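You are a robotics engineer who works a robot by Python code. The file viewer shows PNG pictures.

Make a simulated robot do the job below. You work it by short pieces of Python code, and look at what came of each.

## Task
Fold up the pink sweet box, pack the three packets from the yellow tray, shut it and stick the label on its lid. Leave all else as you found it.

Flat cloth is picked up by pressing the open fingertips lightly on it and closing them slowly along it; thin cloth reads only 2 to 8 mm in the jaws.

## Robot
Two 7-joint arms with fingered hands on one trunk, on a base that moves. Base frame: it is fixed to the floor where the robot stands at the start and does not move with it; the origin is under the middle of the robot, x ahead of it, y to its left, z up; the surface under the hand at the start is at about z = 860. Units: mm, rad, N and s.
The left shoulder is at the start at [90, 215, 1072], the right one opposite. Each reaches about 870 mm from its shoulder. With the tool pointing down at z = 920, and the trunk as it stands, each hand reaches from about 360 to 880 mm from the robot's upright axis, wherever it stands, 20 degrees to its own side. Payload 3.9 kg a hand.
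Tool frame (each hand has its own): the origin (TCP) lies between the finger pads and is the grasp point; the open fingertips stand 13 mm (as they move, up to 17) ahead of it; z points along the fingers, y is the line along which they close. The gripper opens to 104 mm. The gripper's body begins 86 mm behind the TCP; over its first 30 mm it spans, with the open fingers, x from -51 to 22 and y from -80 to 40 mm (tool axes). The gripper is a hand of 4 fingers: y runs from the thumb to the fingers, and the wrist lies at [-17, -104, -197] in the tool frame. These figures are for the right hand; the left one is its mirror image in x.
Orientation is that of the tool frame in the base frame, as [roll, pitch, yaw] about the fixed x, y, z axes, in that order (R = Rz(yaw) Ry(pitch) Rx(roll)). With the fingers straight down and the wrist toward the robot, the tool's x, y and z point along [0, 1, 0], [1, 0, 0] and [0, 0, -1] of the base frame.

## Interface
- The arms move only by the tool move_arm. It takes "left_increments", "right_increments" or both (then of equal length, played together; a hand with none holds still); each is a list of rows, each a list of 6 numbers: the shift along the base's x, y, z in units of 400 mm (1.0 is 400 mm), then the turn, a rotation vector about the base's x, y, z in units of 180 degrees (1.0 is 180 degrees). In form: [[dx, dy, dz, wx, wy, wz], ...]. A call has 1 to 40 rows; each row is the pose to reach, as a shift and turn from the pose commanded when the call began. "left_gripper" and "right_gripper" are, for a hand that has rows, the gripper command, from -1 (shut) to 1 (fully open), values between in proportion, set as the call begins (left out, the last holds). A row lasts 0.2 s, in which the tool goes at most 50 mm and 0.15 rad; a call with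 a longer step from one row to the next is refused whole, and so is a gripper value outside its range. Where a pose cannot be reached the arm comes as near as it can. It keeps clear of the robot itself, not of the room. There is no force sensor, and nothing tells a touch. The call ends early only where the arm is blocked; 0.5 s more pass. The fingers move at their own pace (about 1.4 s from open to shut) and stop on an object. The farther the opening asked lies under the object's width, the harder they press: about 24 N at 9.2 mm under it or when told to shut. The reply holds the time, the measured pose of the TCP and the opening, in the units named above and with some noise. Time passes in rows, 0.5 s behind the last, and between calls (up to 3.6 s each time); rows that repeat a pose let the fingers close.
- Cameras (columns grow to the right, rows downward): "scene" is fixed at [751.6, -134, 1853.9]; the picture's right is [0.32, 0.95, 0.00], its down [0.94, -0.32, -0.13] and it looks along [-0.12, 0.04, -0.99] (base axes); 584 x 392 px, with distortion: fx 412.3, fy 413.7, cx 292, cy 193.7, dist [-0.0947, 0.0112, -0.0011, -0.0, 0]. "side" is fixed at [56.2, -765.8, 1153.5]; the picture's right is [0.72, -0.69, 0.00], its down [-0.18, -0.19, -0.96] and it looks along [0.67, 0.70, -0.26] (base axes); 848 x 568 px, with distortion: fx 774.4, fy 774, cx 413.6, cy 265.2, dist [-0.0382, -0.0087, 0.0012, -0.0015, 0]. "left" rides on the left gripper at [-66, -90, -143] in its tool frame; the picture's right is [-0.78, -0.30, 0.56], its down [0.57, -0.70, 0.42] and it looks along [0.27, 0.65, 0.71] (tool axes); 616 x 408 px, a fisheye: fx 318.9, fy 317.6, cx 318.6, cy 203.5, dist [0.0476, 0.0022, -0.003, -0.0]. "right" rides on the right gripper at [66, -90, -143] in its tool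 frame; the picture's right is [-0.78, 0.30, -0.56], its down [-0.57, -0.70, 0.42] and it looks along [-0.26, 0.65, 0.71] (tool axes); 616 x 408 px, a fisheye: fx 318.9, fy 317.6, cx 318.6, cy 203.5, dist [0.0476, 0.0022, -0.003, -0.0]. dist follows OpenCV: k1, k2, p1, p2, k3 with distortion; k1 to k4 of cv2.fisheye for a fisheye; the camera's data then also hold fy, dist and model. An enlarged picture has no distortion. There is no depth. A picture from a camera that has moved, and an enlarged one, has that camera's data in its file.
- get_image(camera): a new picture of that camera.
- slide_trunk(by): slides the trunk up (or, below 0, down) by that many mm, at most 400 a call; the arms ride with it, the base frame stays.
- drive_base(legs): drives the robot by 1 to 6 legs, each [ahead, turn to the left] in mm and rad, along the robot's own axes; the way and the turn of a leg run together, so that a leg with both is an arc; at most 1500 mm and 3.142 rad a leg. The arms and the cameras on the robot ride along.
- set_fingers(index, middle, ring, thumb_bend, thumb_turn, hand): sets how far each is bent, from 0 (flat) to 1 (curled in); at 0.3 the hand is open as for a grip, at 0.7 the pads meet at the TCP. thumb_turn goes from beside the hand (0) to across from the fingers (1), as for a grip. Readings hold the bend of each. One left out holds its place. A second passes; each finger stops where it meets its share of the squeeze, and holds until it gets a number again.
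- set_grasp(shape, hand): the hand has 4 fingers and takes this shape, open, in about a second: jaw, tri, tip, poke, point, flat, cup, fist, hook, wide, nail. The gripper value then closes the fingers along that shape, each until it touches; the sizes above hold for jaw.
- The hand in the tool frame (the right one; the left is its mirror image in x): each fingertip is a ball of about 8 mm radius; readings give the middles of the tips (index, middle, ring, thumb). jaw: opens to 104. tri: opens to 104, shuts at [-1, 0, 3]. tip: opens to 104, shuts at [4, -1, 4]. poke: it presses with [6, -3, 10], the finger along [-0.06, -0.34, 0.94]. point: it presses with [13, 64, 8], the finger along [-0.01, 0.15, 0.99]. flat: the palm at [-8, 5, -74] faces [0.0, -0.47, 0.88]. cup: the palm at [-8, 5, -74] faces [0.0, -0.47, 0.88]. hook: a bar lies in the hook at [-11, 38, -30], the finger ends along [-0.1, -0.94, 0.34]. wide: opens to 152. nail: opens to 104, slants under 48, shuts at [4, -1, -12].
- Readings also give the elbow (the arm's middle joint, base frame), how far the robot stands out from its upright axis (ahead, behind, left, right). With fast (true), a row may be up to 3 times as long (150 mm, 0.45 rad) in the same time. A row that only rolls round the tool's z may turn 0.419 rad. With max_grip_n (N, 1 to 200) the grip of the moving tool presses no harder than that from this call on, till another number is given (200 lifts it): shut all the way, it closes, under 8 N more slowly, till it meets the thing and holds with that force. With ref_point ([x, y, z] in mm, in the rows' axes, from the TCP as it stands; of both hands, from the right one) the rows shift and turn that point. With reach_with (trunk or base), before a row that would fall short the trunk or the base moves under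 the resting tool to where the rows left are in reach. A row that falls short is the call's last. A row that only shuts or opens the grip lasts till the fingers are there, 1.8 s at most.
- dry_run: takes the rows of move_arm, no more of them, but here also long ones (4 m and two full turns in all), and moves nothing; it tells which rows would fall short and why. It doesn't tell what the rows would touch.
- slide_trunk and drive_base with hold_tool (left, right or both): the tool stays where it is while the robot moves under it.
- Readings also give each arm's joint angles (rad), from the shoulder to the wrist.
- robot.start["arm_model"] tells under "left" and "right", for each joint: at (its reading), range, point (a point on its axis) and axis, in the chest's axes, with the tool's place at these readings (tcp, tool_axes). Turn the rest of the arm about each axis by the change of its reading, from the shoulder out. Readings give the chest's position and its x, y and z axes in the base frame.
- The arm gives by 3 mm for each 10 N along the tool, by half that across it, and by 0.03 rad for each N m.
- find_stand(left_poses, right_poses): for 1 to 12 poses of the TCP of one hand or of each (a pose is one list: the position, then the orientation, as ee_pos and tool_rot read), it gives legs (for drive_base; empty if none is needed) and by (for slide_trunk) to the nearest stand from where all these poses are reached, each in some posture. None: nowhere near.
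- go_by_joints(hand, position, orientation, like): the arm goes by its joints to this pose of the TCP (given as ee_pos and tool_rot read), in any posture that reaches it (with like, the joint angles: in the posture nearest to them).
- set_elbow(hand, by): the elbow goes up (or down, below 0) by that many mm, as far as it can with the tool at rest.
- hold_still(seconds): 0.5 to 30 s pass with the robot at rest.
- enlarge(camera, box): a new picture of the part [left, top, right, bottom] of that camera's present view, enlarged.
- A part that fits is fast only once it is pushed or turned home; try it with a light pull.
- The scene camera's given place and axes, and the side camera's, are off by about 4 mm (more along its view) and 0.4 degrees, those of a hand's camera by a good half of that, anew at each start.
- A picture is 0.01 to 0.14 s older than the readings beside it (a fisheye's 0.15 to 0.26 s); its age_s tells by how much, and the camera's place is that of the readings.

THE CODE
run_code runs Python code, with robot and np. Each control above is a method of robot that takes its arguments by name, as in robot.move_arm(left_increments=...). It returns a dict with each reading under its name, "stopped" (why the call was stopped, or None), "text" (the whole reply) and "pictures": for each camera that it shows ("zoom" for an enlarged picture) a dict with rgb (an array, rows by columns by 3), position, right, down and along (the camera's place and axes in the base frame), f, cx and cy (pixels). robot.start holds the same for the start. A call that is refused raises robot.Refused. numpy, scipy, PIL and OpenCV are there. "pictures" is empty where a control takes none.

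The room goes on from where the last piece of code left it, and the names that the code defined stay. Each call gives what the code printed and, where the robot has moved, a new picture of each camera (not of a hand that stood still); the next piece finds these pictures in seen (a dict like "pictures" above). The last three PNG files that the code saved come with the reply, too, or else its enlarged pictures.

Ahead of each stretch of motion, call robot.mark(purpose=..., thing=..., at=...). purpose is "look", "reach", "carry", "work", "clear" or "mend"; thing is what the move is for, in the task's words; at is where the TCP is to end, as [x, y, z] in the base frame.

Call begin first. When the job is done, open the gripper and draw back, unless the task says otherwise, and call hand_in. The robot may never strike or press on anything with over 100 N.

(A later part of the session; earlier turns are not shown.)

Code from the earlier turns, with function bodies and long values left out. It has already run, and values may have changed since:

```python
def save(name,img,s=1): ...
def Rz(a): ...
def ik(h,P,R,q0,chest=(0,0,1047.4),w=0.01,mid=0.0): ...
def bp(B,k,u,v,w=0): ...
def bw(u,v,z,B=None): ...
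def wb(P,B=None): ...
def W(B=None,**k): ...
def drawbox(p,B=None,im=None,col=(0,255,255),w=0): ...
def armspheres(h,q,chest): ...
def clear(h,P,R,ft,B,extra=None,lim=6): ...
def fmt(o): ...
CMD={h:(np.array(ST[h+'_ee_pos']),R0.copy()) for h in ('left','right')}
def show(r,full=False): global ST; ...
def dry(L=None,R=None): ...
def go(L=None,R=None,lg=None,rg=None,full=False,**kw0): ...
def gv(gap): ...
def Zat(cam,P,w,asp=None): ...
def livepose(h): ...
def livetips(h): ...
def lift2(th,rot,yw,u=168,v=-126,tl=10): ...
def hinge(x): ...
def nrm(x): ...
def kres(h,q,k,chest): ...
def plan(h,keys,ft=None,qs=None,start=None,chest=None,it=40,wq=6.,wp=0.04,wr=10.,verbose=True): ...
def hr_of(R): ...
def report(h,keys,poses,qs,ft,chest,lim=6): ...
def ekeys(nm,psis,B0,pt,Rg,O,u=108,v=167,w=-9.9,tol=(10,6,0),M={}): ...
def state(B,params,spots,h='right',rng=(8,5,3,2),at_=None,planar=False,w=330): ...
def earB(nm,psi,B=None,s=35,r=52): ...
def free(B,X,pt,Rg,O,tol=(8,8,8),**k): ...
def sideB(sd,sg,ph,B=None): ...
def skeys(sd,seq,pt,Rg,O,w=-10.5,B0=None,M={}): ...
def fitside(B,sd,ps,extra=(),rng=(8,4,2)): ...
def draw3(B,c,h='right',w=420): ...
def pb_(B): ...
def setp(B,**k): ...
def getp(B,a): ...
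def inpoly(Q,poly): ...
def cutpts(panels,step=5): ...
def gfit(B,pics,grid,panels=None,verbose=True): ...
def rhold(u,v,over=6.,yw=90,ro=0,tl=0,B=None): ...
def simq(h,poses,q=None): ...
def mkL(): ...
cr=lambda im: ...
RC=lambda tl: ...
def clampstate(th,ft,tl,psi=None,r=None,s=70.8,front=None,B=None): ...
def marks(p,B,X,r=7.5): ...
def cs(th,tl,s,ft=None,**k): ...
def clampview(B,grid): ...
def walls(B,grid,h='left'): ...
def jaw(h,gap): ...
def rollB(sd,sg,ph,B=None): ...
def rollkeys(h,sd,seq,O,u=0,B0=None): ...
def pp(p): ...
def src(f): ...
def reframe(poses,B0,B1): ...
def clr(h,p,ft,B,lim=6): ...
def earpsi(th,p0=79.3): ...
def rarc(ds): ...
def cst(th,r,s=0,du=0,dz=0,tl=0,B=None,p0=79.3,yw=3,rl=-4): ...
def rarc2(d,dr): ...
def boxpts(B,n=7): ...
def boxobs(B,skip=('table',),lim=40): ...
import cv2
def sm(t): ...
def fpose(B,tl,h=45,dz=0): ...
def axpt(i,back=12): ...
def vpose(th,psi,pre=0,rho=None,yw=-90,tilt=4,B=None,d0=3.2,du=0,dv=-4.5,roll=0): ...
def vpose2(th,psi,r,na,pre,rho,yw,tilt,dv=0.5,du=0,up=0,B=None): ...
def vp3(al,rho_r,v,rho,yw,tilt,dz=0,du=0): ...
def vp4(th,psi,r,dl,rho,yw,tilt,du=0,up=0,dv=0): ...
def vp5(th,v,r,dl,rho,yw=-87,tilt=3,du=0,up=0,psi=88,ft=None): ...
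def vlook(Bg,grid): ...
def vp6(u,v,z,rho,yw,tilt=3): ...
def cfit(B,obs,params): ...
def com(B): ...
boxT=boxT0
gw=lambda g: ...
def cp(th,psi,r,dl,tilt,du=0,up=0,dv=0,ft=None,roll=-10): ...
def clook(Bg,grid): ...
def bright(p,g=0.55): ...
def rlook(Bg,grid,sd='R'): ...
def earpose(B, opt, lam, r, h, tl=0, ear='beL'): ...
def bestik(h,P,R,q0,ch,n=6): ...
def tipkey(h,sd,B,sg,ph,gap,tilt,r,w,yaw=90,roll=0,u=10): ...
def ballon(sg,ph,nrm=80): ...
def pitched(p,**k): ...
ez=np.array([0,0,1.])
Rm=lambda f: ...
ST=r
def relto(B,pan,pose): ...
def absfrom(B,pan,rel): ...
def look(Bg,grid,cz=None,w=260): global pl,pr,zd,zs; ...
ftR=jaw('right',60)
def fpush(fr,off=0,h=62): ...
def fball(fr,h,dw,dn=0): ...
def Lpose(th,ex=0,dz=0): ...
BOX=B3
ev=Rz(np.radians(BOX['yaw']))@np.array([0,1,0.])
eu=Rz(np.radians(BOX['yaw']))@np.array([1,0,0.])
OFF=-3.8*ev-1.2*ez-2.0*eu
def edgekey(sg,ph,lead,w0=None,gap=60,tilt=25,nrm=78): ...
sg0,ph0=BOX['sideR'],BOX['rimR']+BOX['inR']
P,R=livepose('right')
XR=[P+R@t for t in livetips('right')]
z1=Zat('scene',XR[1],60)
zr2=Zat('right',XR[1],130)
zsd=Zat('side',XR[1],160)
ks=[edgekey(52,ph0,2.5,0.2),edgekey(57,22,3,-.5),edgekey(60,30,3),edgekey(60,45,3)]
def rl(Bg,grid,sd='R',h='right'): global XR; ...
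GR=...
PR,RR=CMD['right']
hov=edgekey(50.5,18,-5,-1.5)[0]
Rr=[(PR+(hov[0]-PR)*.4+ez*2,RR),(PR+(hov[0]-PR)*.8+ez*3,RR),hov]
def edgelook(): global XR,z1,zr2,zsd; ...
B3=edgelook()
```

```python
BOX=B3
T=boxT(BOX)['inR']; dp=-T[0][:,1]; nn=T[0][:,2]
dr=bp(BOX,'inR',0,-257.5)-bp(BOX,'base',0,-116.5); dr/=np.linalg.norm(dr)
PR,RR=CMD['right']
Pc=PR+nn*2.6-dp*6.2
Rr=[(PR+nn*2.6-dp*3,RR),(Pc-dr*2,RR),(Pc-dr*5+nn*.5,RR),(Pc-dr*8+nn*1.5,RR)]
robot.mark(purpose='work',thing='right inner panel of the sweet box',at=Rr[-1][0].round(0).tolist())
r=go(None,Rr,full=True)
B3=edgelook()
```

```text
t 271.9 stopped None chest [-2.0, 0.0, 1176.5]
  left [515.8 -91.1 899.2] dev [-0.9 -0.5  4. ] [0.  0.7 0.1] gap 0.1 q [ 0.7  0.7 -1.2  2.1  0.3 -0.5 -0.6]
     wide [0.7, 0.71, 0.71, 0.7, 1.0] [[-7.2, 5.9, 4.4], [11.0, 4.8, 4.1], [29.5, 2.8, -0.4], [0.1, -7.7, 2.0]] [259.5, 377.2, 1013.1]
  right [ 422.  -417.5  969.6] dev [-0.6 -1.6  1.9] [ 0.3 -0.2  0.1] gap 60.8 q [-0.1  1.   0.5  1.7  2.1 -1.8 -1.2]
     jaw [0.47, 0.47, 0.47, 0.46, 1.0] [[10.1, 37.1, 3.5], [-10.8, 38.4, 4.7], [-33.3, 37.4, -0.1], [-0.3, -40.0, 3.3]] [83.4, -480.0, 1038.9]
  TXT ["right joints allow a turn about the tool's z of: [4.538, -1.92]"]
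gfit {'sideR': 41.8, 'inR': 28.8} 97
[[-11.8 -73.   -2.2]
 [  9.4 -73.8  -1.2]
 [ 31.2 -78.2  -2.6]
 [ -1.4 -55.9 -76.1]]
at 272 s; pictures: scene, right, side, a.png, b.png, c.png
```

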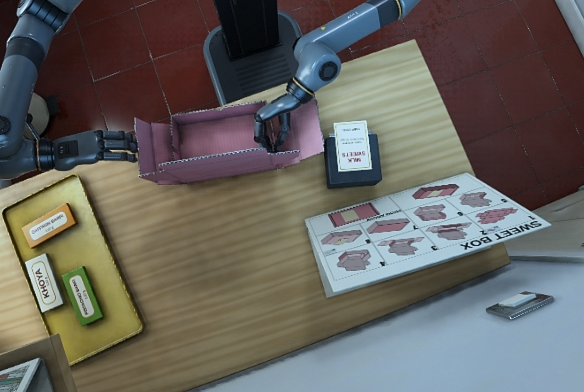

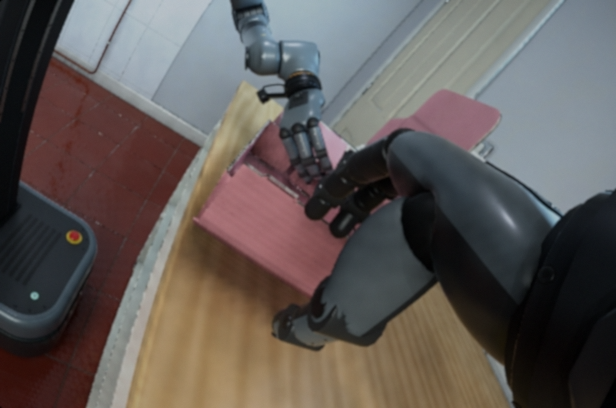

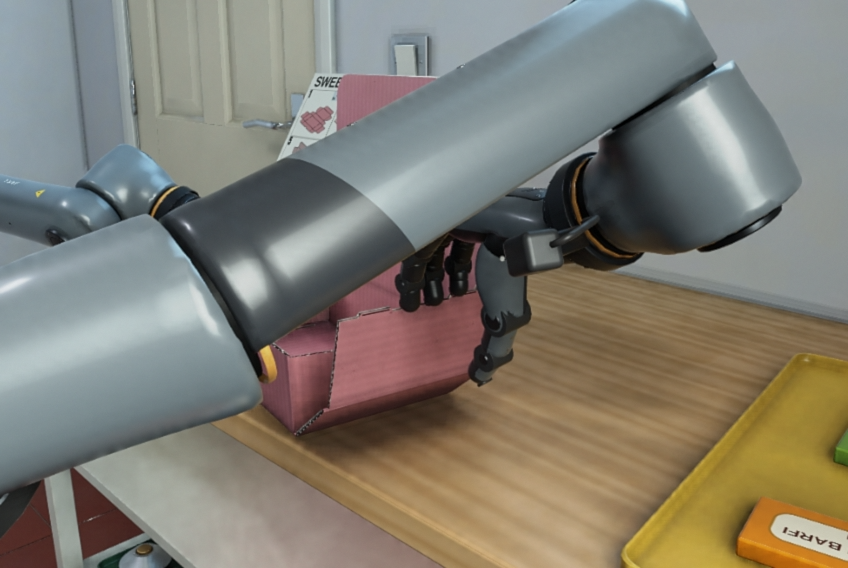

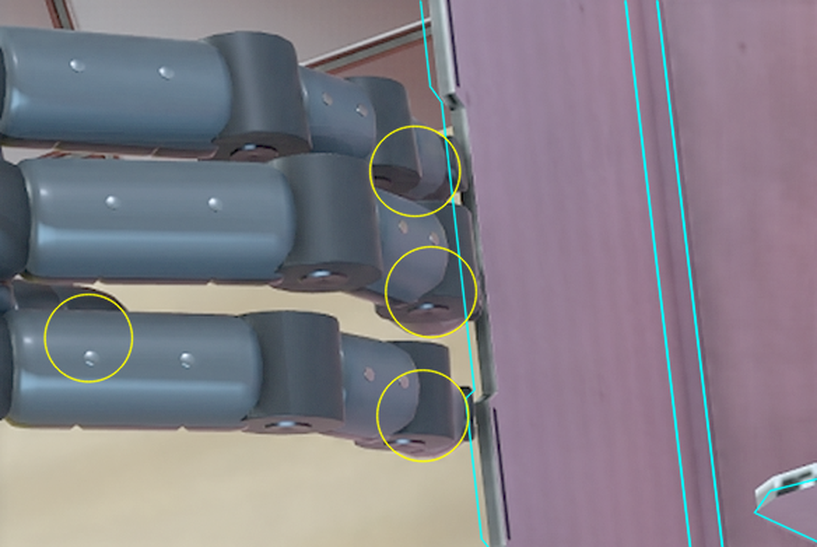

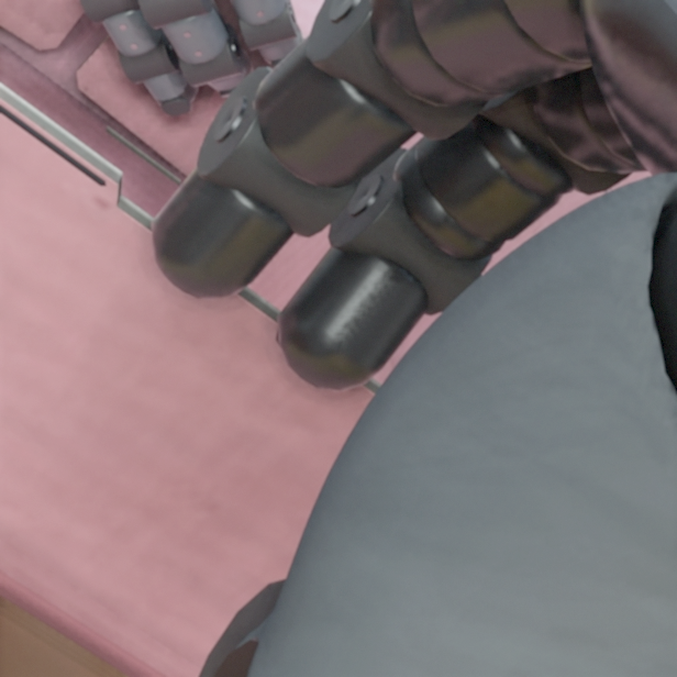

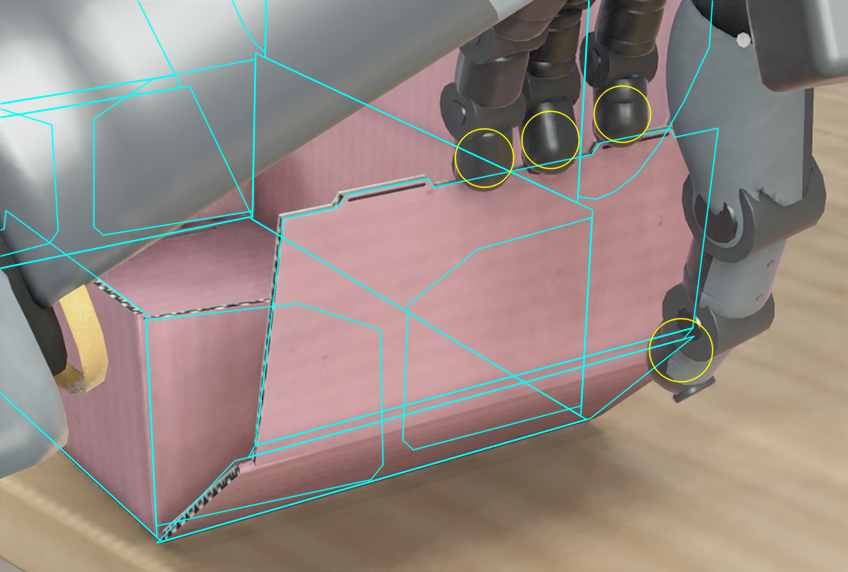

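```python
def ballpos(sg,ph,r=None,w=-9.0,nrm=55):
    if r is None: r,w=ballon(sg,ph,nrm)
    return bp(rollB('R',sg,ph,BOX),'inR',10,-(191.5+r),w)
PR,RR=CMD['right']; X0=ballpos(42,38)
seq=[(43.5,48),(45.5,60),(48,73),(52,86),(58,96)]
Rr=[(PR+ballpos(a,b)-X0,RR) for a,b in seq]; print([(p[0]-PR).round(1) for p in Rr])
for p,(a,b) in zip(Rr,seq): print(clr('right',(p[0]+2*ev+1.5*ez,p[1]),ftR,rollB('R',a,b,BOX),8))
r=go(None,Rr,full=True)
B2=rl(rollB('R',58,94,BOX),GR)
```

```text
[array([ 2.6, 14.8,  2.9]), array([ 5.8, 33. ,  2.9]), array([ 9.3, 52.4, -1.5]), array([ 12.8,  72.3, -10.5]), array([ 16. ,  90.8, -21. ])]
middletip/inR:-4 indextip/inR:-3 ringtip/inR:-2 middle/inR:1 index/inR:1 ring/inR:1
middletip/inR:-3 indextip/inR:-3 ringtip/inR:-1 middle/inR:1 index/inR:1 ring/inR:2
middletip/inR:-3 indextip/inR:-3 ringtip/inR:-0 middle/inR:1 index/inR:2 ring/inR:3
middletip/inR:-3 indextip/inR:-3 ringtip/inR:0 middle/inR:1 index/inR:2 ring/inR:4
middletip/inR:-3 indextip/inR:-3 ringtip/inR:0 middle/inR:2 index/inR:2 thumbtip/rimR:3 thumbtip/inR:3 ring/inR:5 thumbtip/sideR:5
t 274.2 stopped None chest [-1.6, 1.1, 1175.6]
  left [515.7 -91.  899.2] dev [-1.  -0.4  4. ] [0.  0.7 0.1] gap 0.1 q [ 0.7  0.8 -1.2  2.1  0.3 -0.5 -0.6]
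     wide [0.7, 0.71, 0.71, 0.7, 1.0] [[-7.2, 5.9, 4.4], [11.0, 4.8, 4.1], [29.8, 4.6, 0.2], [0.3, -8.2, 2.5]] [261.8, 376.9, 1010.2]
  right [ 439.3 -324.8  946.2] dev [ 0.6  0.3 -0.4] [ 0.2 -0.1  0. ] gap 61.2 q [-0.1  1.   0.3  1.9  2.1 -1.6 -1.1]
     jaw [0.47, 0.47, 0.47, 0.46, 1.0] [[9.5, 37.5, 3.8], [-10.8, 38.4, 4.7], [-33.3, 37.4, -0.1], [-0.3, -40.0, 3.3]] [82.4, -465.8, 1014.1]
  TXT ["right joints allow a turn about the tool's z of: [3.665, -2.269]"]
gfit {'x': 463.7, 'y': -195.0, 'yaw': -10.1, 'sideR': 70.9, 'inR': 18.5, 'rimR': 65.7, 'front': 86.7, 'back': 87.4, 'feR': 73.9, 'beR': 77.5} 756
tips on inner (u,r,w) [[-12.4, 45.7, -10.3], [8.8, 46.4, -10.0], [30.5, 46.1, -14.6]] thumb on side (u,h,w) [ -1.8  78.8 -26.5] phi 84.1
at 274 s; pictures: scene, right, side, a.png, b.png, c.png
```

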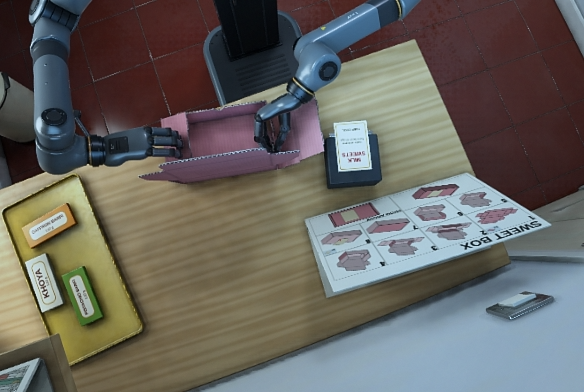

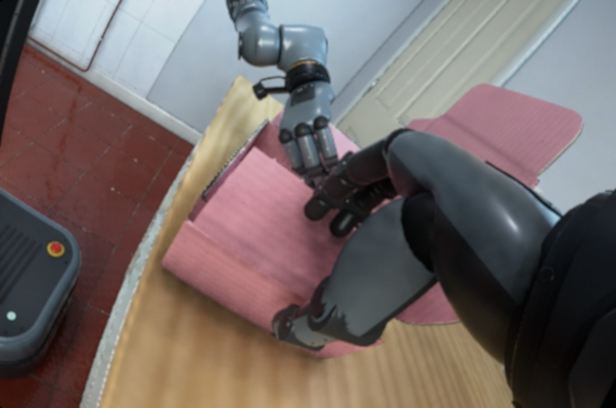

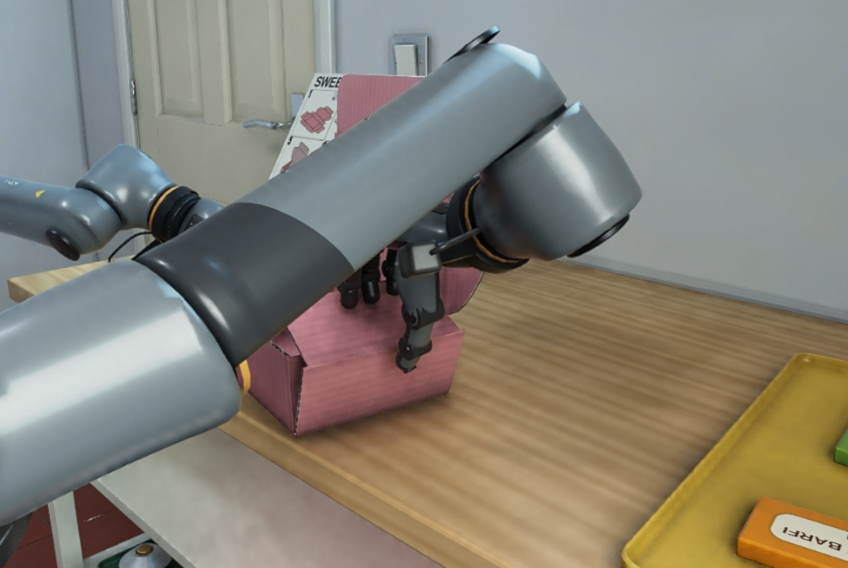

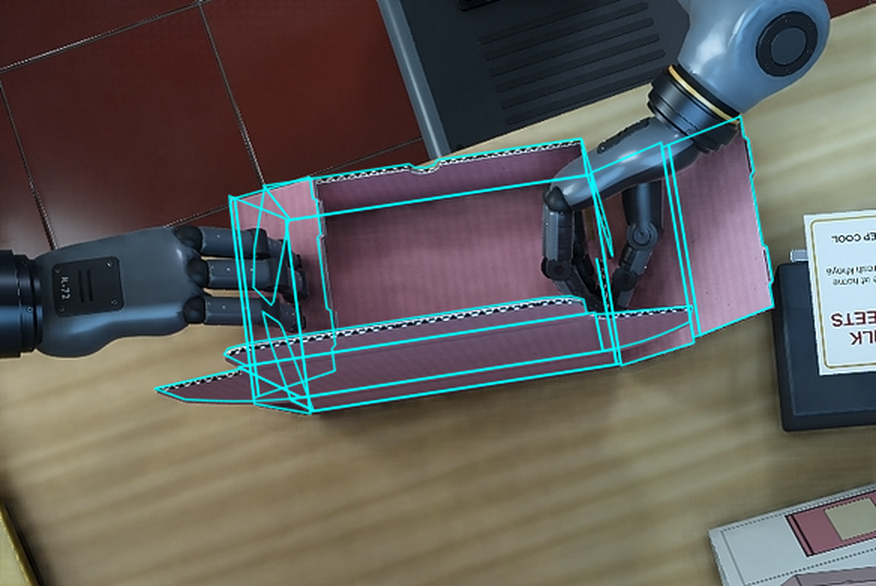

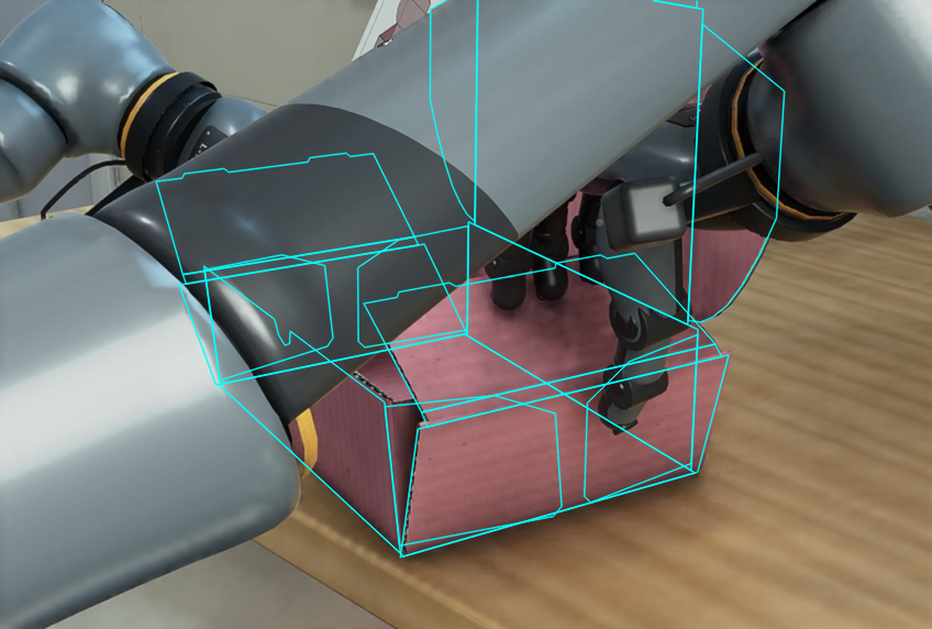

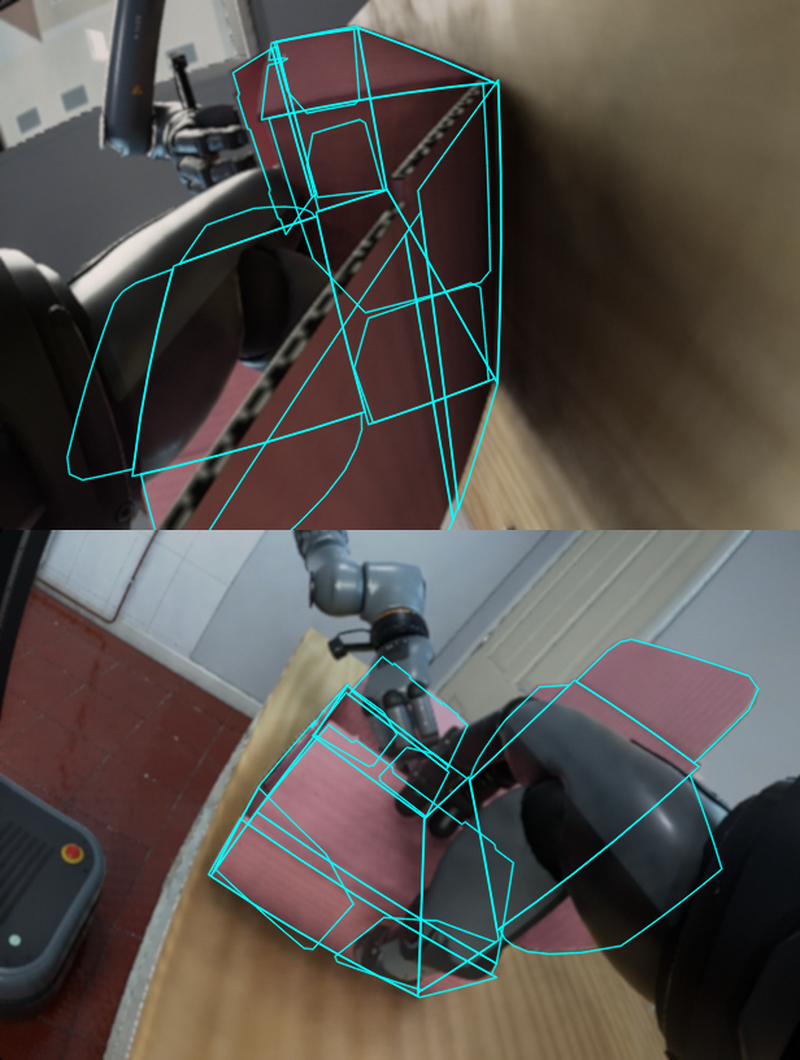

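```python
BOX=W(B2,front=87.5,feR=86.,beR=86.)
ev=Rz(np.radians(BOX['yaw']))@np.array([0,1,0.]); eu=Rz(np.radians(BOX['yaw']))@np.array([1,0,0.])
from scipy.optimize import brentq
OFFR=-2.2*ev-2.0*eu
def pinchkey(h,sd,B,sg,ph,r,gap,tilt=None,wt=-11.0,u=10,yaw=90,roll=0):
    sv=1 if sd=='L' else -1
    def f(tl):
        (P,R),Bk,ft=tipkey(h,sd,B,sg,ph,gap,tl,r,-9.0,yaw,roll,u)
        T=boxT(Bk)['side'+sd]; q=(P+R@ft[3]-T[1])@T[0]; return q[2]-wt,q,(P,R),Bk,ft
    if tilt is None:
        try: tilt=brentq(lambda t:f(t)[0],-2,60)
        except ValueError: tilt=0
    e,q,p,Bk,ft=f(tilt)
    return p,Bk,ft,tilt,q
ch=np.array(ST['chest position']); q=np.array(ST['right_joint angles'])
for sg,ph,r_,tl in ((76,90,38,28),(83,96,37,30),(87,103,37,None),(88,112,39,None),(88,122,41,None),(88,131,44,None),(88,135,46,None)):
    p,Bk,ft,tilt,qq=pinchkey('right','R',BOX,sg,ph,r_,42,tl)
    q,e,a,PP=ik('right',p[0],p[1],q,ch,0.02)
    o=clear('right',p[0],p[1],ft,Bk,armspheres('right',q,ch),6)[0]
    print(sg,ph,p[0].round(1),'tilt',round(tilt,1),'thumb h',round(abs(qq[1])-116.5,1),'w',round(qq[2],1),f'e{e:.0f}',fmt({k:v for k,v in o.items() if k[1] not in('feR','beR')}))
```

```text
76 90 [ 441.4 -315.8  941.9] tilt 28 thumb h 69.3 w -14.7 e0 middletip/inR:0 indextip/inR:0 ringtip/inR:3 thumbtip/sideR:5 thumbtip/rimR:5 middle/inR:5 index/inR:5
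83 96 [ 443.4 -304.3  933.5] tilt 30 thumb h 56.4 w -12.0 e0 indextip/inR:-0 middletip/inR:0 thumbtip/sideR:2 ringtip/inR:3 index/inR:5 middle/inR:6
87 103 [ 444.5 -298.4  927.5] tilt 27.1 thumb h 50.4 w -11.0 e0 indextip/inR:-0 middletip/inR:-0 thumbtip/sideR:1 ringtip/inR:2 index/inR:5 thumb/sideR:5 middle/inR:6
88 112 [ 444.9 -295.9  922.8] tilt 21.1 thumb h 48.0 w -11.0 e0 indextip/inR:-0 middletip/inR:-0 thumbtip/sideR:1 ringtip/inR:2 index/inR:5 thumb/sideR:5 middle/inR:6
88 122 [ 445.  -295.4  915. ] tilt 20.1 thumb h 40.7 w -11.0 e0 indextip/inR:-0 middletip/inR:-0 thumbtip/sideR:1 ringtip/inR:2 index/inR:5 thumb/sideR:5 middle/inR:6
88 131 [ 445.  -295.2  906.2] tilt 20.8 thumb h 31.6 w -11.0 e0 indextip/inR:-0 middletip/inR:0 thumbtip/sideR:1 ringtip/inR:1 index/inR:4 thumb/sideR:5 middle/inR:5
88 135 [ 445.  -295.2  901.7] tilt 21.2 thumb h 26.9 w -11.0 e0 indextip/inR:-0 middletip/inR:0 ringtip/inR:1 thumbtip/sideR:1 index/inR:4 thumb/sideR:5 middle/inR:5 ring/inR:6
at 274 s; pictures: none, as the robot has not moved
```

```python
Rr=[]
for sg,ph,r_,tl in ((75,89,38,26),(82,95,37,27),(86,102,37,25.5),(87.5,112,39,22.5),(87.5,122,41,21),(87.5,131,44,21)):
    p,Bk,ft,tilt,qq=pinchkey('right','R',BOX,sg,ph,r_,42,tl); Rr.append((p[0]+OFFR-ez*1.0,p[1]))
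print([(p[0]-CMD['right'][0]).round(1) for p in Rr])
r=go(None,Rr,rg=gv(42),full=True)
GR2=[{'x':(2,1),'y':(3,1),'yaw':(1,.5)},{'sideR':(6,2),'inR':(20,4)},{'sideR':(2,1),'rimR':(20,5),'inR':(20,5)},{'front':(3,1)},{'back':(2,.5)}]
B2=rl(rollB('R',87,128,BOX),GR2)
z1=Zat('scene',bw(0,-100,920),90); z3=Zat('side',bw(-30,-110,910),220)
save('a.png',bright(z1)['rgb'],1.5); save('b.png',drawbox(bright(z3),B2),1.1)
```

```text
[array([-0. ,  5.3, -3.8]), array([  2. ,  16.8, -11.4]), array([  3.2,  23.3, -17.9]), array([  3.8,  27. , -25.2]), array([  3.9,  27.5, -32.7]), array([  3.9,  27.6, -41.2])]
t 275.9 stopped None chest [-1.8, 1.2, 1175.6]
  left [515.7 -91.  899.2] dev [-1.  -0.4  4. ] [0.  0.7 0.1] gap 0.1 q [ 0.7  0.7 -1.2  2.1  0.3 -0.5 -0.6]
     wide [0.7, 0.71, 0.71, 0.7, 1.0] [[-7.2, 5.9, 4.4], [11.0, 4.8, 4.1], [29.8, 4.6, 0.2], [0.3, -8.2, 2.5]] [261.8, 376.9, 1010.2]
  right [ 443.3 -296.3  905.7] dev [0.7 1.2 0.2] [ 0.3 -0.1  0.2] gap 40.9 q [-0.1  0.9  0.2  1.9  1.9 -1.5 -1.1]
     jaw [0.53, 0.53, 0.53, 0.55, 1.0] [[9.9, 30.9, 3.5], [-11.2, 29.8, 3.3], [-31.9, 30.3, 0.1], [-0.3, -28.5, 2.6]] [80.8, -462.0, 1006.2]
  TXT ["right joints allow a turn about the tool's z of: [3.491, -2.269]"]
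gfit {'x': 463.7, 'y': -194.9, 'yaw': -10.2, 'sideR': 89.3, 'inR': 60.1, 'rimR': 77.0, 'front': 88.1, 'back': 86.9} 711
tips on inner (u,r,w) [[-13.1, 37.8, -13.0], [8.1, 38.4, -13.6], [28.7, 34.6, -15.4]] thumb on side (u,h,w) [ -3.   31.4 -13.5] phi 137.1
at 276 s; pictures: scene, right, side, c.png, a.png, b.png
```

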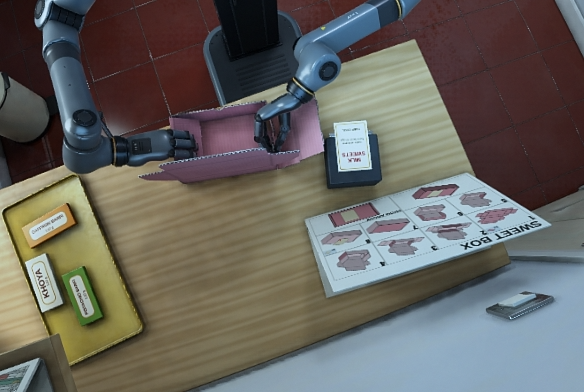

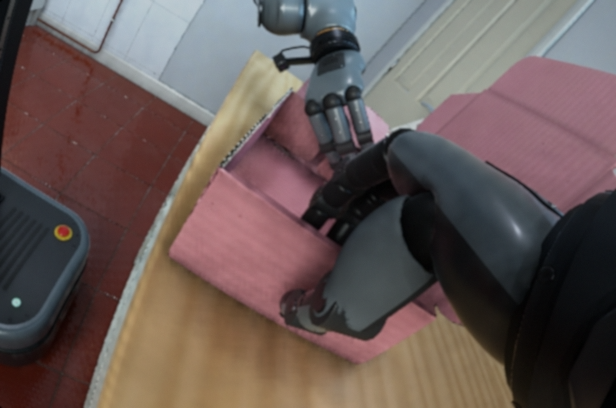

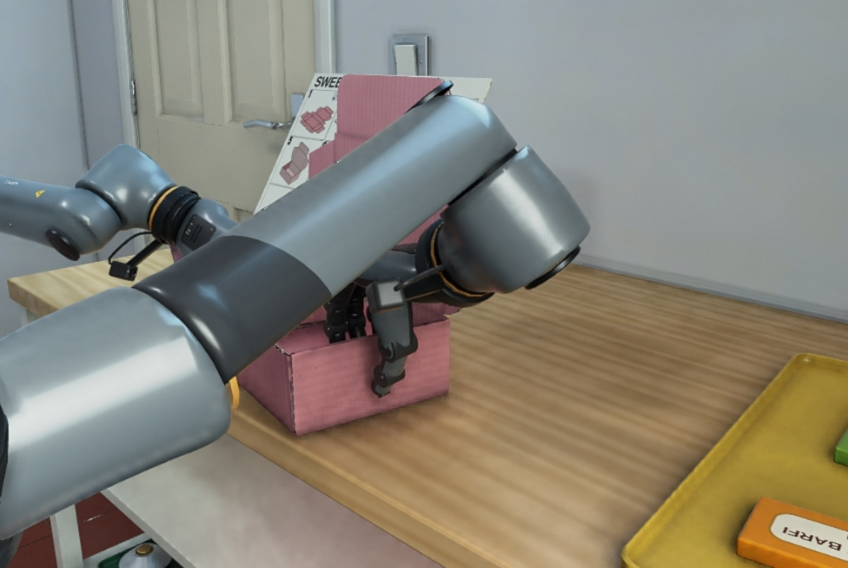

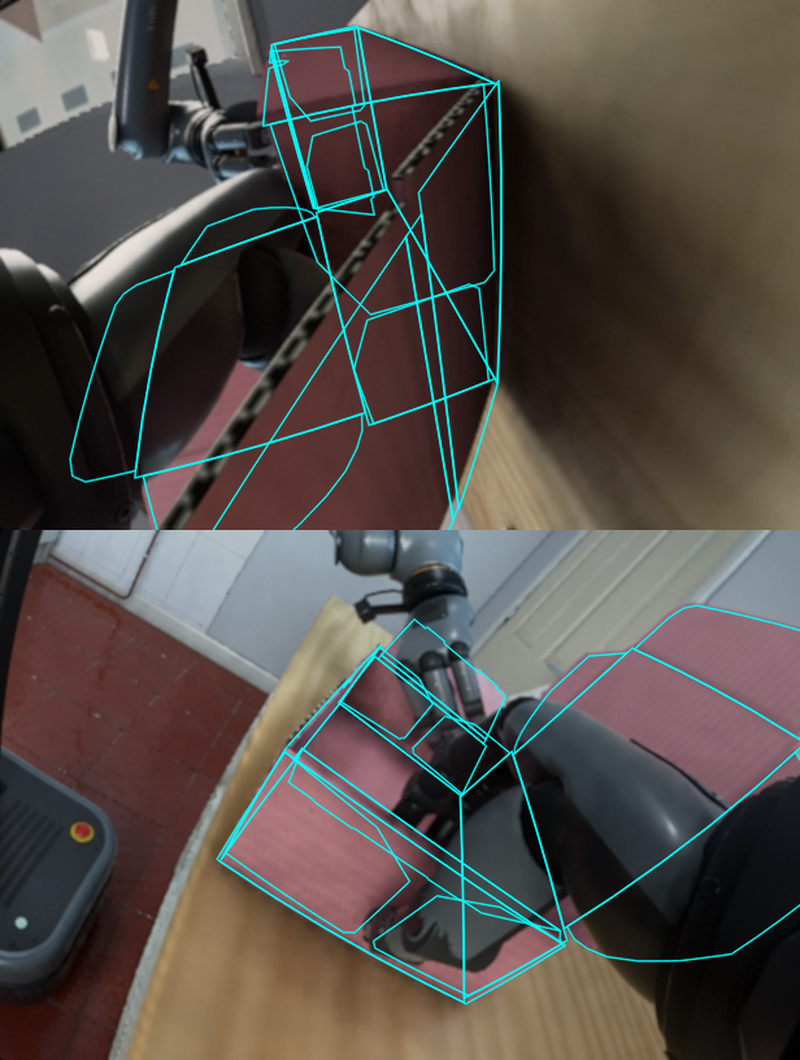

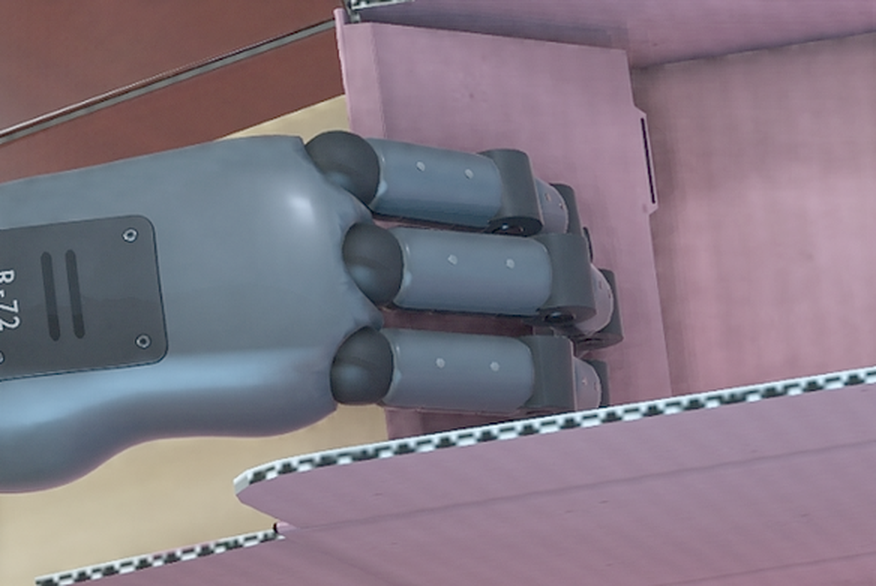

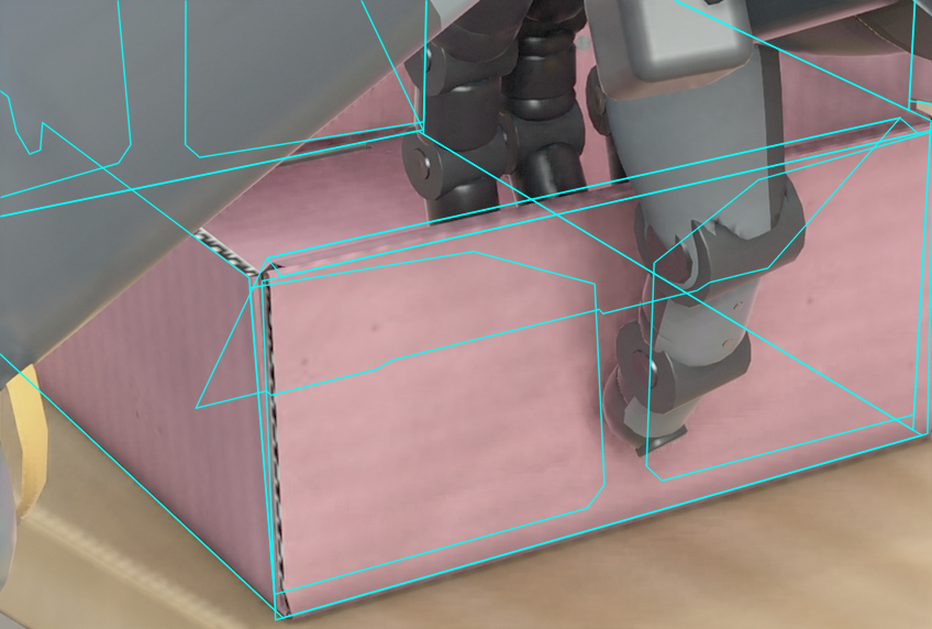

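```python
BOX=B2
robot.mark(purpose='work',thing='right inner panel of the sweet box',at=CMD['right'][0].round(0).tolist())
r=robot.set_fingers(index=0.8,middle=0.8,ring=0.8,hand='right'); show(r,True)
B2=rl(W(BOX,rimR=88,inR=85),GR2)
z1=Zat('scene',bw(0,-100,900),90); z3=Zat('side',bw(-30,-110,910),220); zl=Zat('left',bw(0,-110,890),200)
save('a.png',bright(z1)['rgb'],1.5); save('b.png',bright(z3)['rgb'],1.1); save('c.png',drawbox(bright(z1),B2),1.5)
```

```text
t 277.2 stopped None chest [-0.5, 1.1, 1175.8]
  left [515.5 -91.1 899.3] dev [-1.2 -0.5  4.1] [0.  0.7 0.1] gap 0.1 q [ 0.7  0.7 -1.2  2.1  0.3 -0.5 -0.6]
     wide [0.7, 0.71, 0.71, 0.7, 1.0] [[-7.2, 5.9, 4.4], [11.0, 4.8, 4.1], [29.8, 4.6, 0.2], [0.3, -8.2, 2.5]] [261.8, 376.9, 1010.2]
  right [ 443.2 -295.1  904.8] dev [ 0.6  2.4 -0.7] [-0.2 -0.   0.3] gap 36.9 q [-0.1  0.9  0.2  1.9  1.9 -1.5 -1.1]
     fingers [0.58, 0.58, 0.7, 0.56, 1.0] [[9.9, 21.8, 5.8], [-12.1, 20.6, 6.0], [-30.4, 11.3, -3.5], [-0.3, -28.5, 2.6]] [79.9, -457.5, 1007.6]
gfit {'x': 461.4, 'y': -196.2, 'yaw': -11.1, 'sideR': 88.9, 'inR': 64.1, 'rimR': 90.0, 'front': 86.6, 'back': 87.4} 721
tips on inner (u,r,w) [[-8.2, 34.7, -19.1], [11.2, 35.5, -18.5], [30.4, 23.6, -8.4]] thumb on side (u,h,w) [ 1.4 30.7 -9.5] phi 154.1
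at 278 s; pictures: scene, right, side, a.png, b.png, c.png
```

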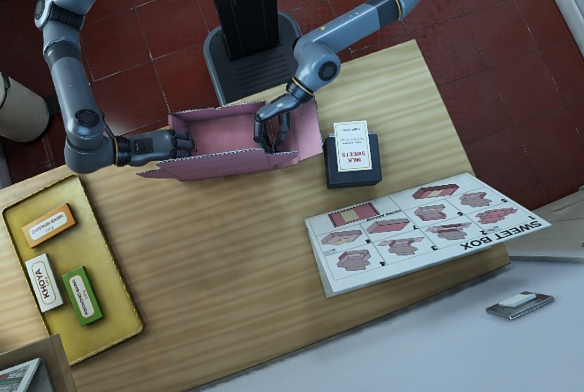

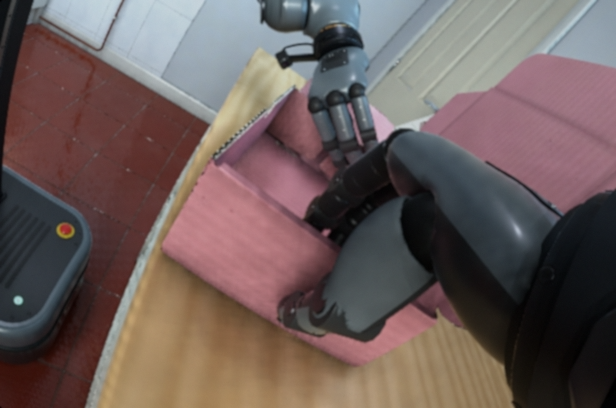

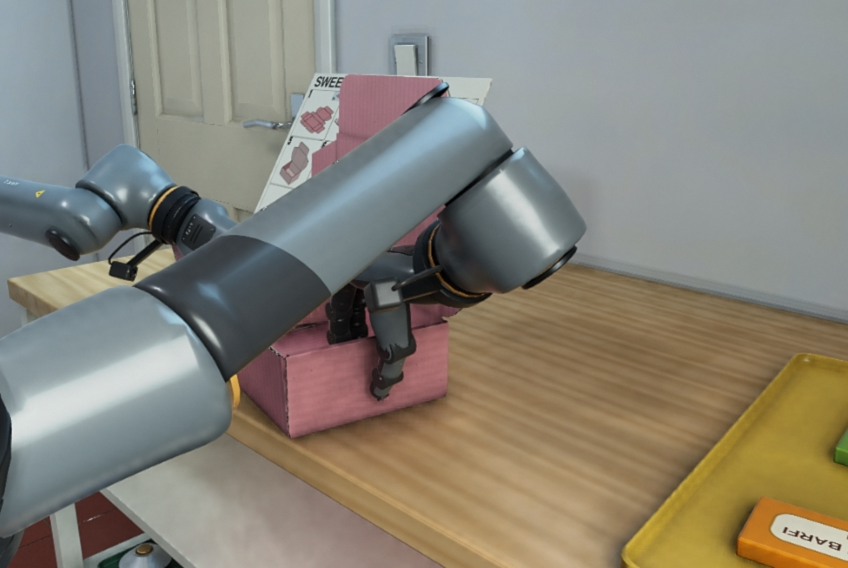

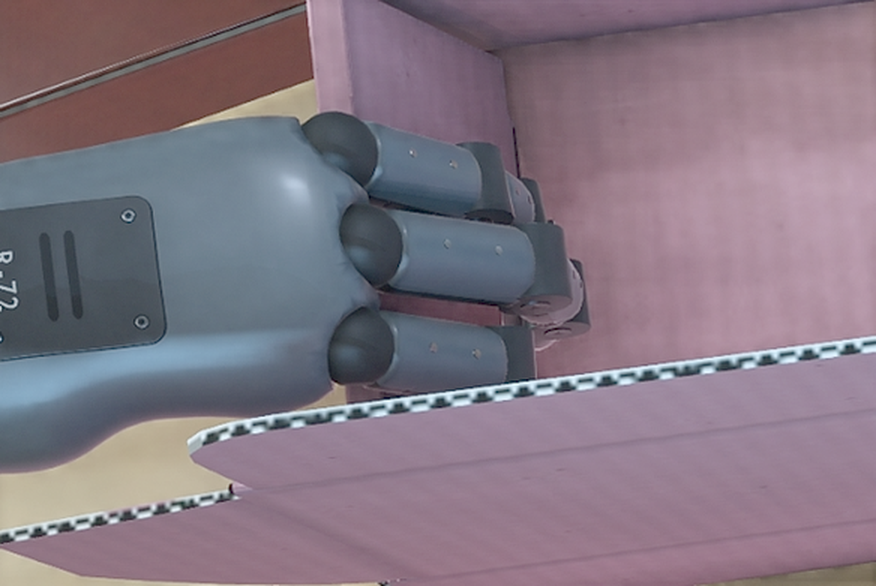

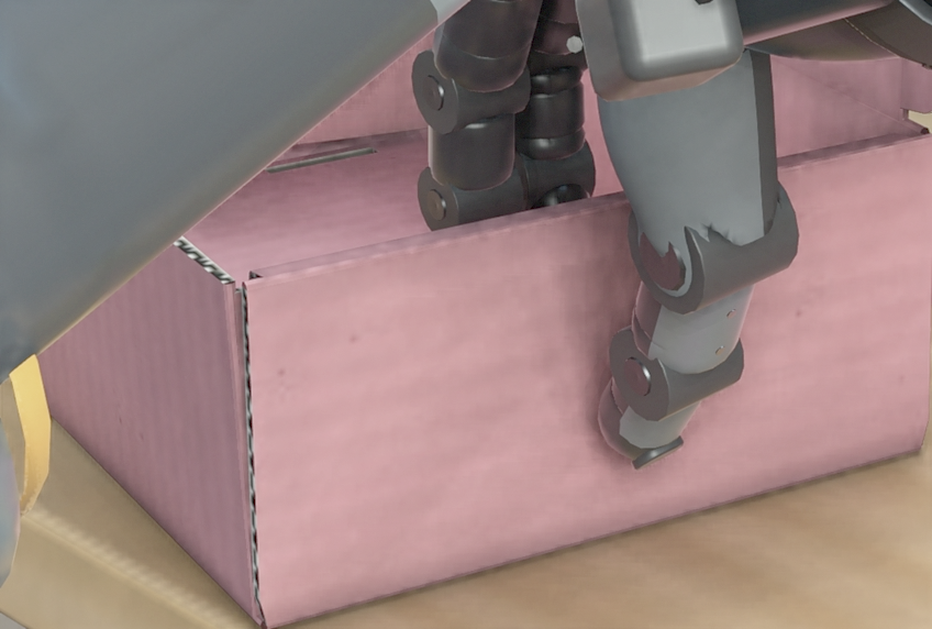

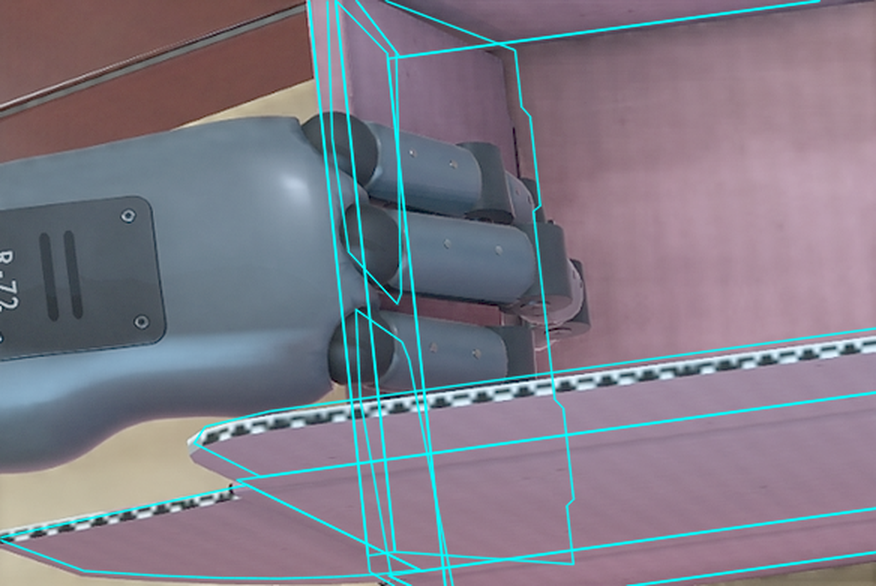

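```python
BOX=W(B2,front=87.5)
ev=Rz(np.radians(BOX['yaw']))@np.array([0,1,0.]); eu=Rz(np.radians(BOX['yaw']))@np.array([1,0,0.])
OFFR=-1.5*ev-2.0*eu
Rr=[]
for sg,ph,r_,g,tl in ((88,158,39,25,14),(89,170,39,16,7.5),(90,180,39,9,2)):
    p,Bk,ft,tilt,qq=pinchkey('right','R',BOX,sg,ph,r_,g,tl); Rr.append((p[0]+OFFR,p[1]))
    print(wb(p[0]).round(1),'thumb h',round(abs(qq[1])-116.5,1),'w',round(qq[2],1),clr('right',p,ft,Bk,3))
print([(p[0]-CMD['right'][0]).round(1) for p in Rr])
if dry(None,Rr):
    r=go(None,Rr,rg=-1,max_grip_n=7.5,full=True)
    B2=rl(W(BOX,rimR=90,inR=85),GR2)
    z1=Zat('scene',bw(0,-100,900),90); z3=Zat('side',bw(-30,-110,910),220)
    save('a.png',bright(z1)['rgb'],1.5); save('b.png',bright(z3)['rgb'],1.1); save('c.png',drawbox(bright(z1),B2),1.2)
```

```text
[  -0.9 -109.5  898.9] thumb h 29.5 w -11.8 indextip/inR:-0 middletip/inR:-0 ringtip/inR:0 thumbtip/sideR:2 thumbtip/feR:2
[  -0.9 -111.4  896.4] thumb h 29.7 w -10.7 indextip/inR:-0 ringtip/inR:-0 middletip/inR:-0 thumbtip/feR:1 thumbtip/sideR:1 thumbtip/beR:2 index/inR:3
[  -1.  -113.6  894.8] thumb h 29.7 w -10.5 ringtip/inR:-0 indextip/inR:-0 middletip/inR:0 thumbtip/feR:0 thumbtip/sideR:1 thumbtip/beR:1 index/inR:3 thumb/feR:3
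[array([-5.3, -7.1, -6.6]), array([-5.7, -9. , -9.1]), array([ -6.2, -11.2, -10.7])]
DRY ['every row is in reach']
t 279.4 stopped None chest [-1.5, 1.0, 1175.3]
  left [514.4 -92.  898.9] dev [-2.3 -1.4  3.7] [0.1 0.7 0.3] gap 0.1 q [ 0.7  0.7 -1.2  2.1  0.3 -0.5 -0.6]
     wide [0.71, 0.71, 0.71, 0.7, 1.0] [[-7.0, 4.8, 4.4], [11.0, 4.8, 4.1], [29.8, 4.6, 0.2], [0.3, -8.2, 2.5]] [256.5, 378.1, 1009.2]
  right [ 438.5 -302.9  898.7] dev [2.1 5.8 3.9] [ 0.7 -0.3  0.4] gap 16.8 q [-0.   1.1  0.1  2.1  1.7 -1.4 -0.9]
     jaw [0.63, 0.64, 0.65, 0.61, 1.0] [[8.4, 15.7, 4.6], [-11.0, 16.1, 4.3], [-30.9, 15.2, 0.6], [-0.4, -17.8, 2.0]] [88.8, -479.7, 1041.8]
  TXT ["right joints allow a turn about the tool's z of: [2.443, -2.618]"]
gfit {'x': 459.4, 'y': -199.6, 'yaw': -11.4, 'sideR': 89.8, 'inR': 87.1, 'rimR': 98.0, 'front': 88.4, 'back': 87.5} 789
tips on inner (u,r,w) [[-7.9, 32.8, -22.7], [10.6, 31.8, -22.2], [31.1, 27.8, -21.0]] thumb on side (u,h,w) [ 0.1 34.6 -8. ] phi 185.1
at 279 s; pictures: scene, right, side, a.png, b.png, c.png
```

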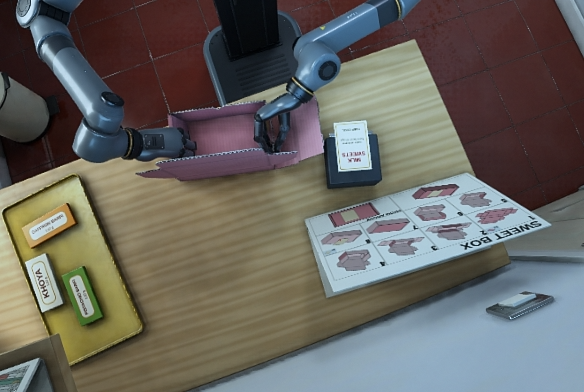

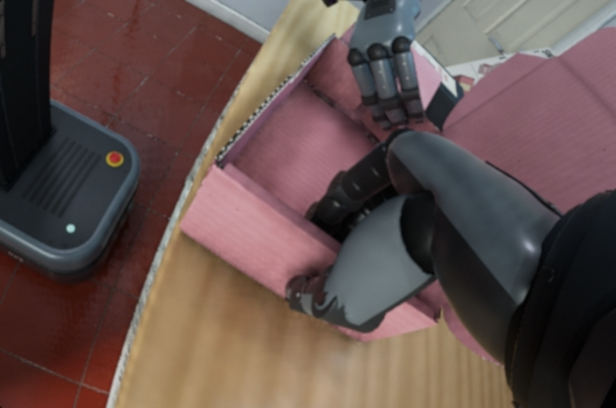

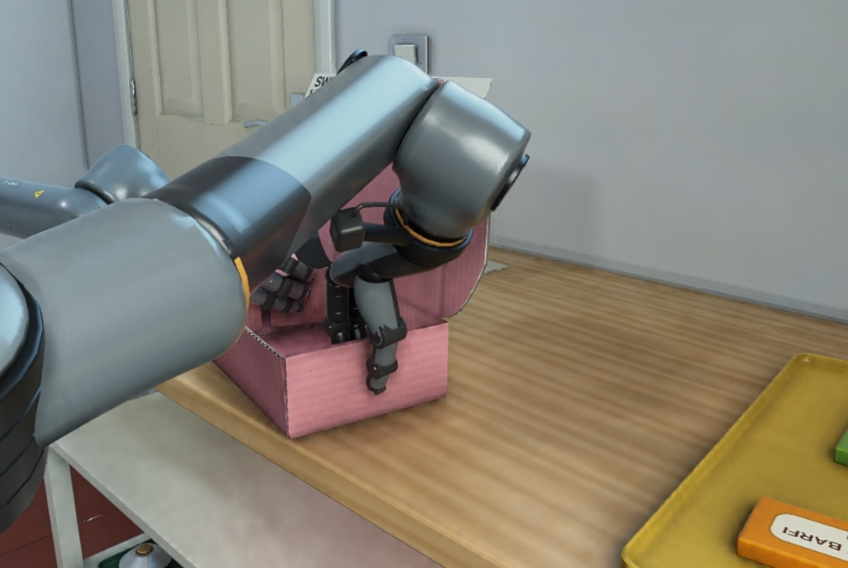

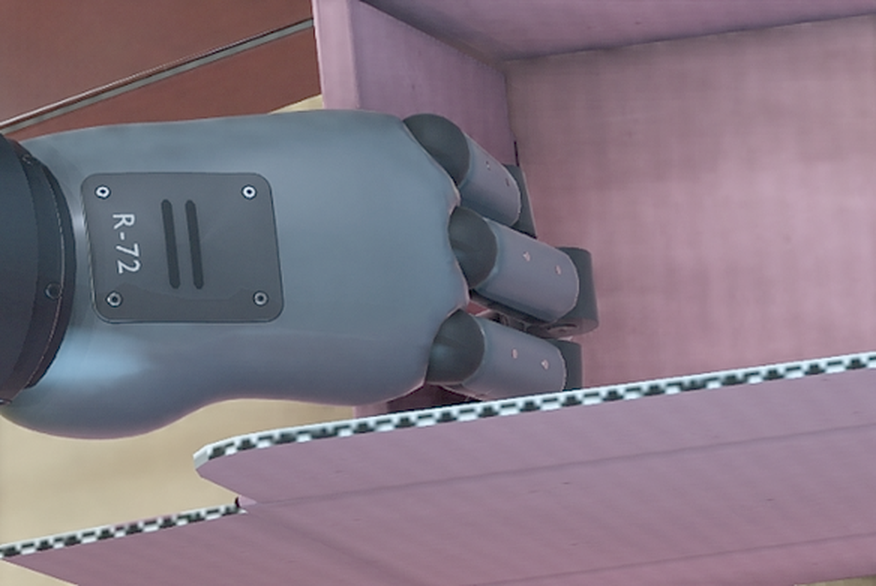

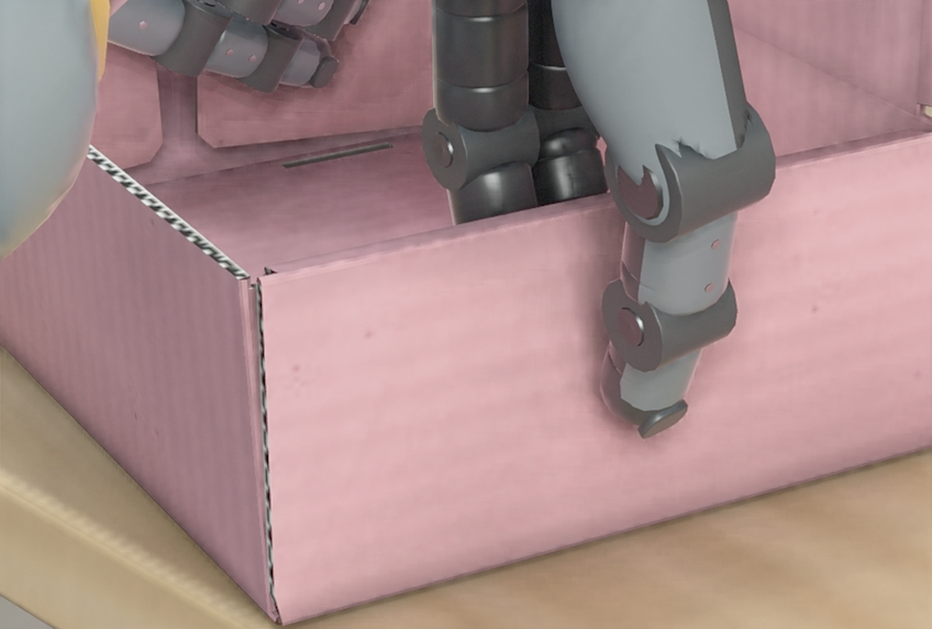

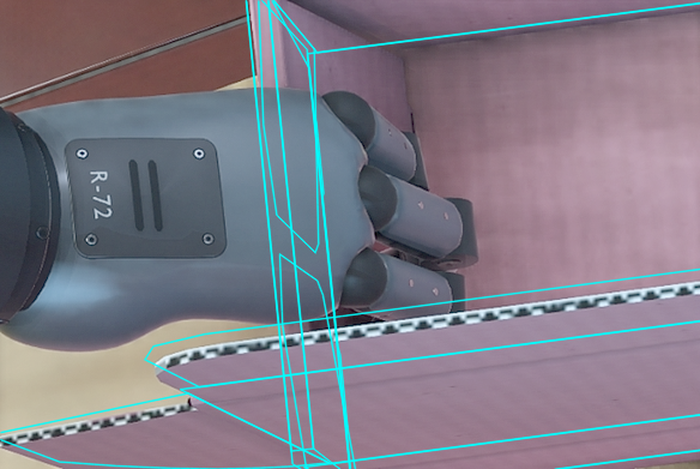

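```python
C=bw(-72,-113,928,B2)
za=Zat('right',C,60); zb=Zat('side',C,60); zc=Zat('scene',bw(-55,-100,890,B2),40); zd_=Zat('side',bw(72,-113,928,B2),60)
save('a.png',np.hstack([bright(za)['rgb'],cv2.resize(bright(zb)['rgb'],(920,616))]),0.9)
save('b.png',bright(zc)['rgb'],1.6); save('c.png',bright(zd_)['rgb'],1.0)
```

```text
at 279 s; pictures: a.png, b.png, c.png
```

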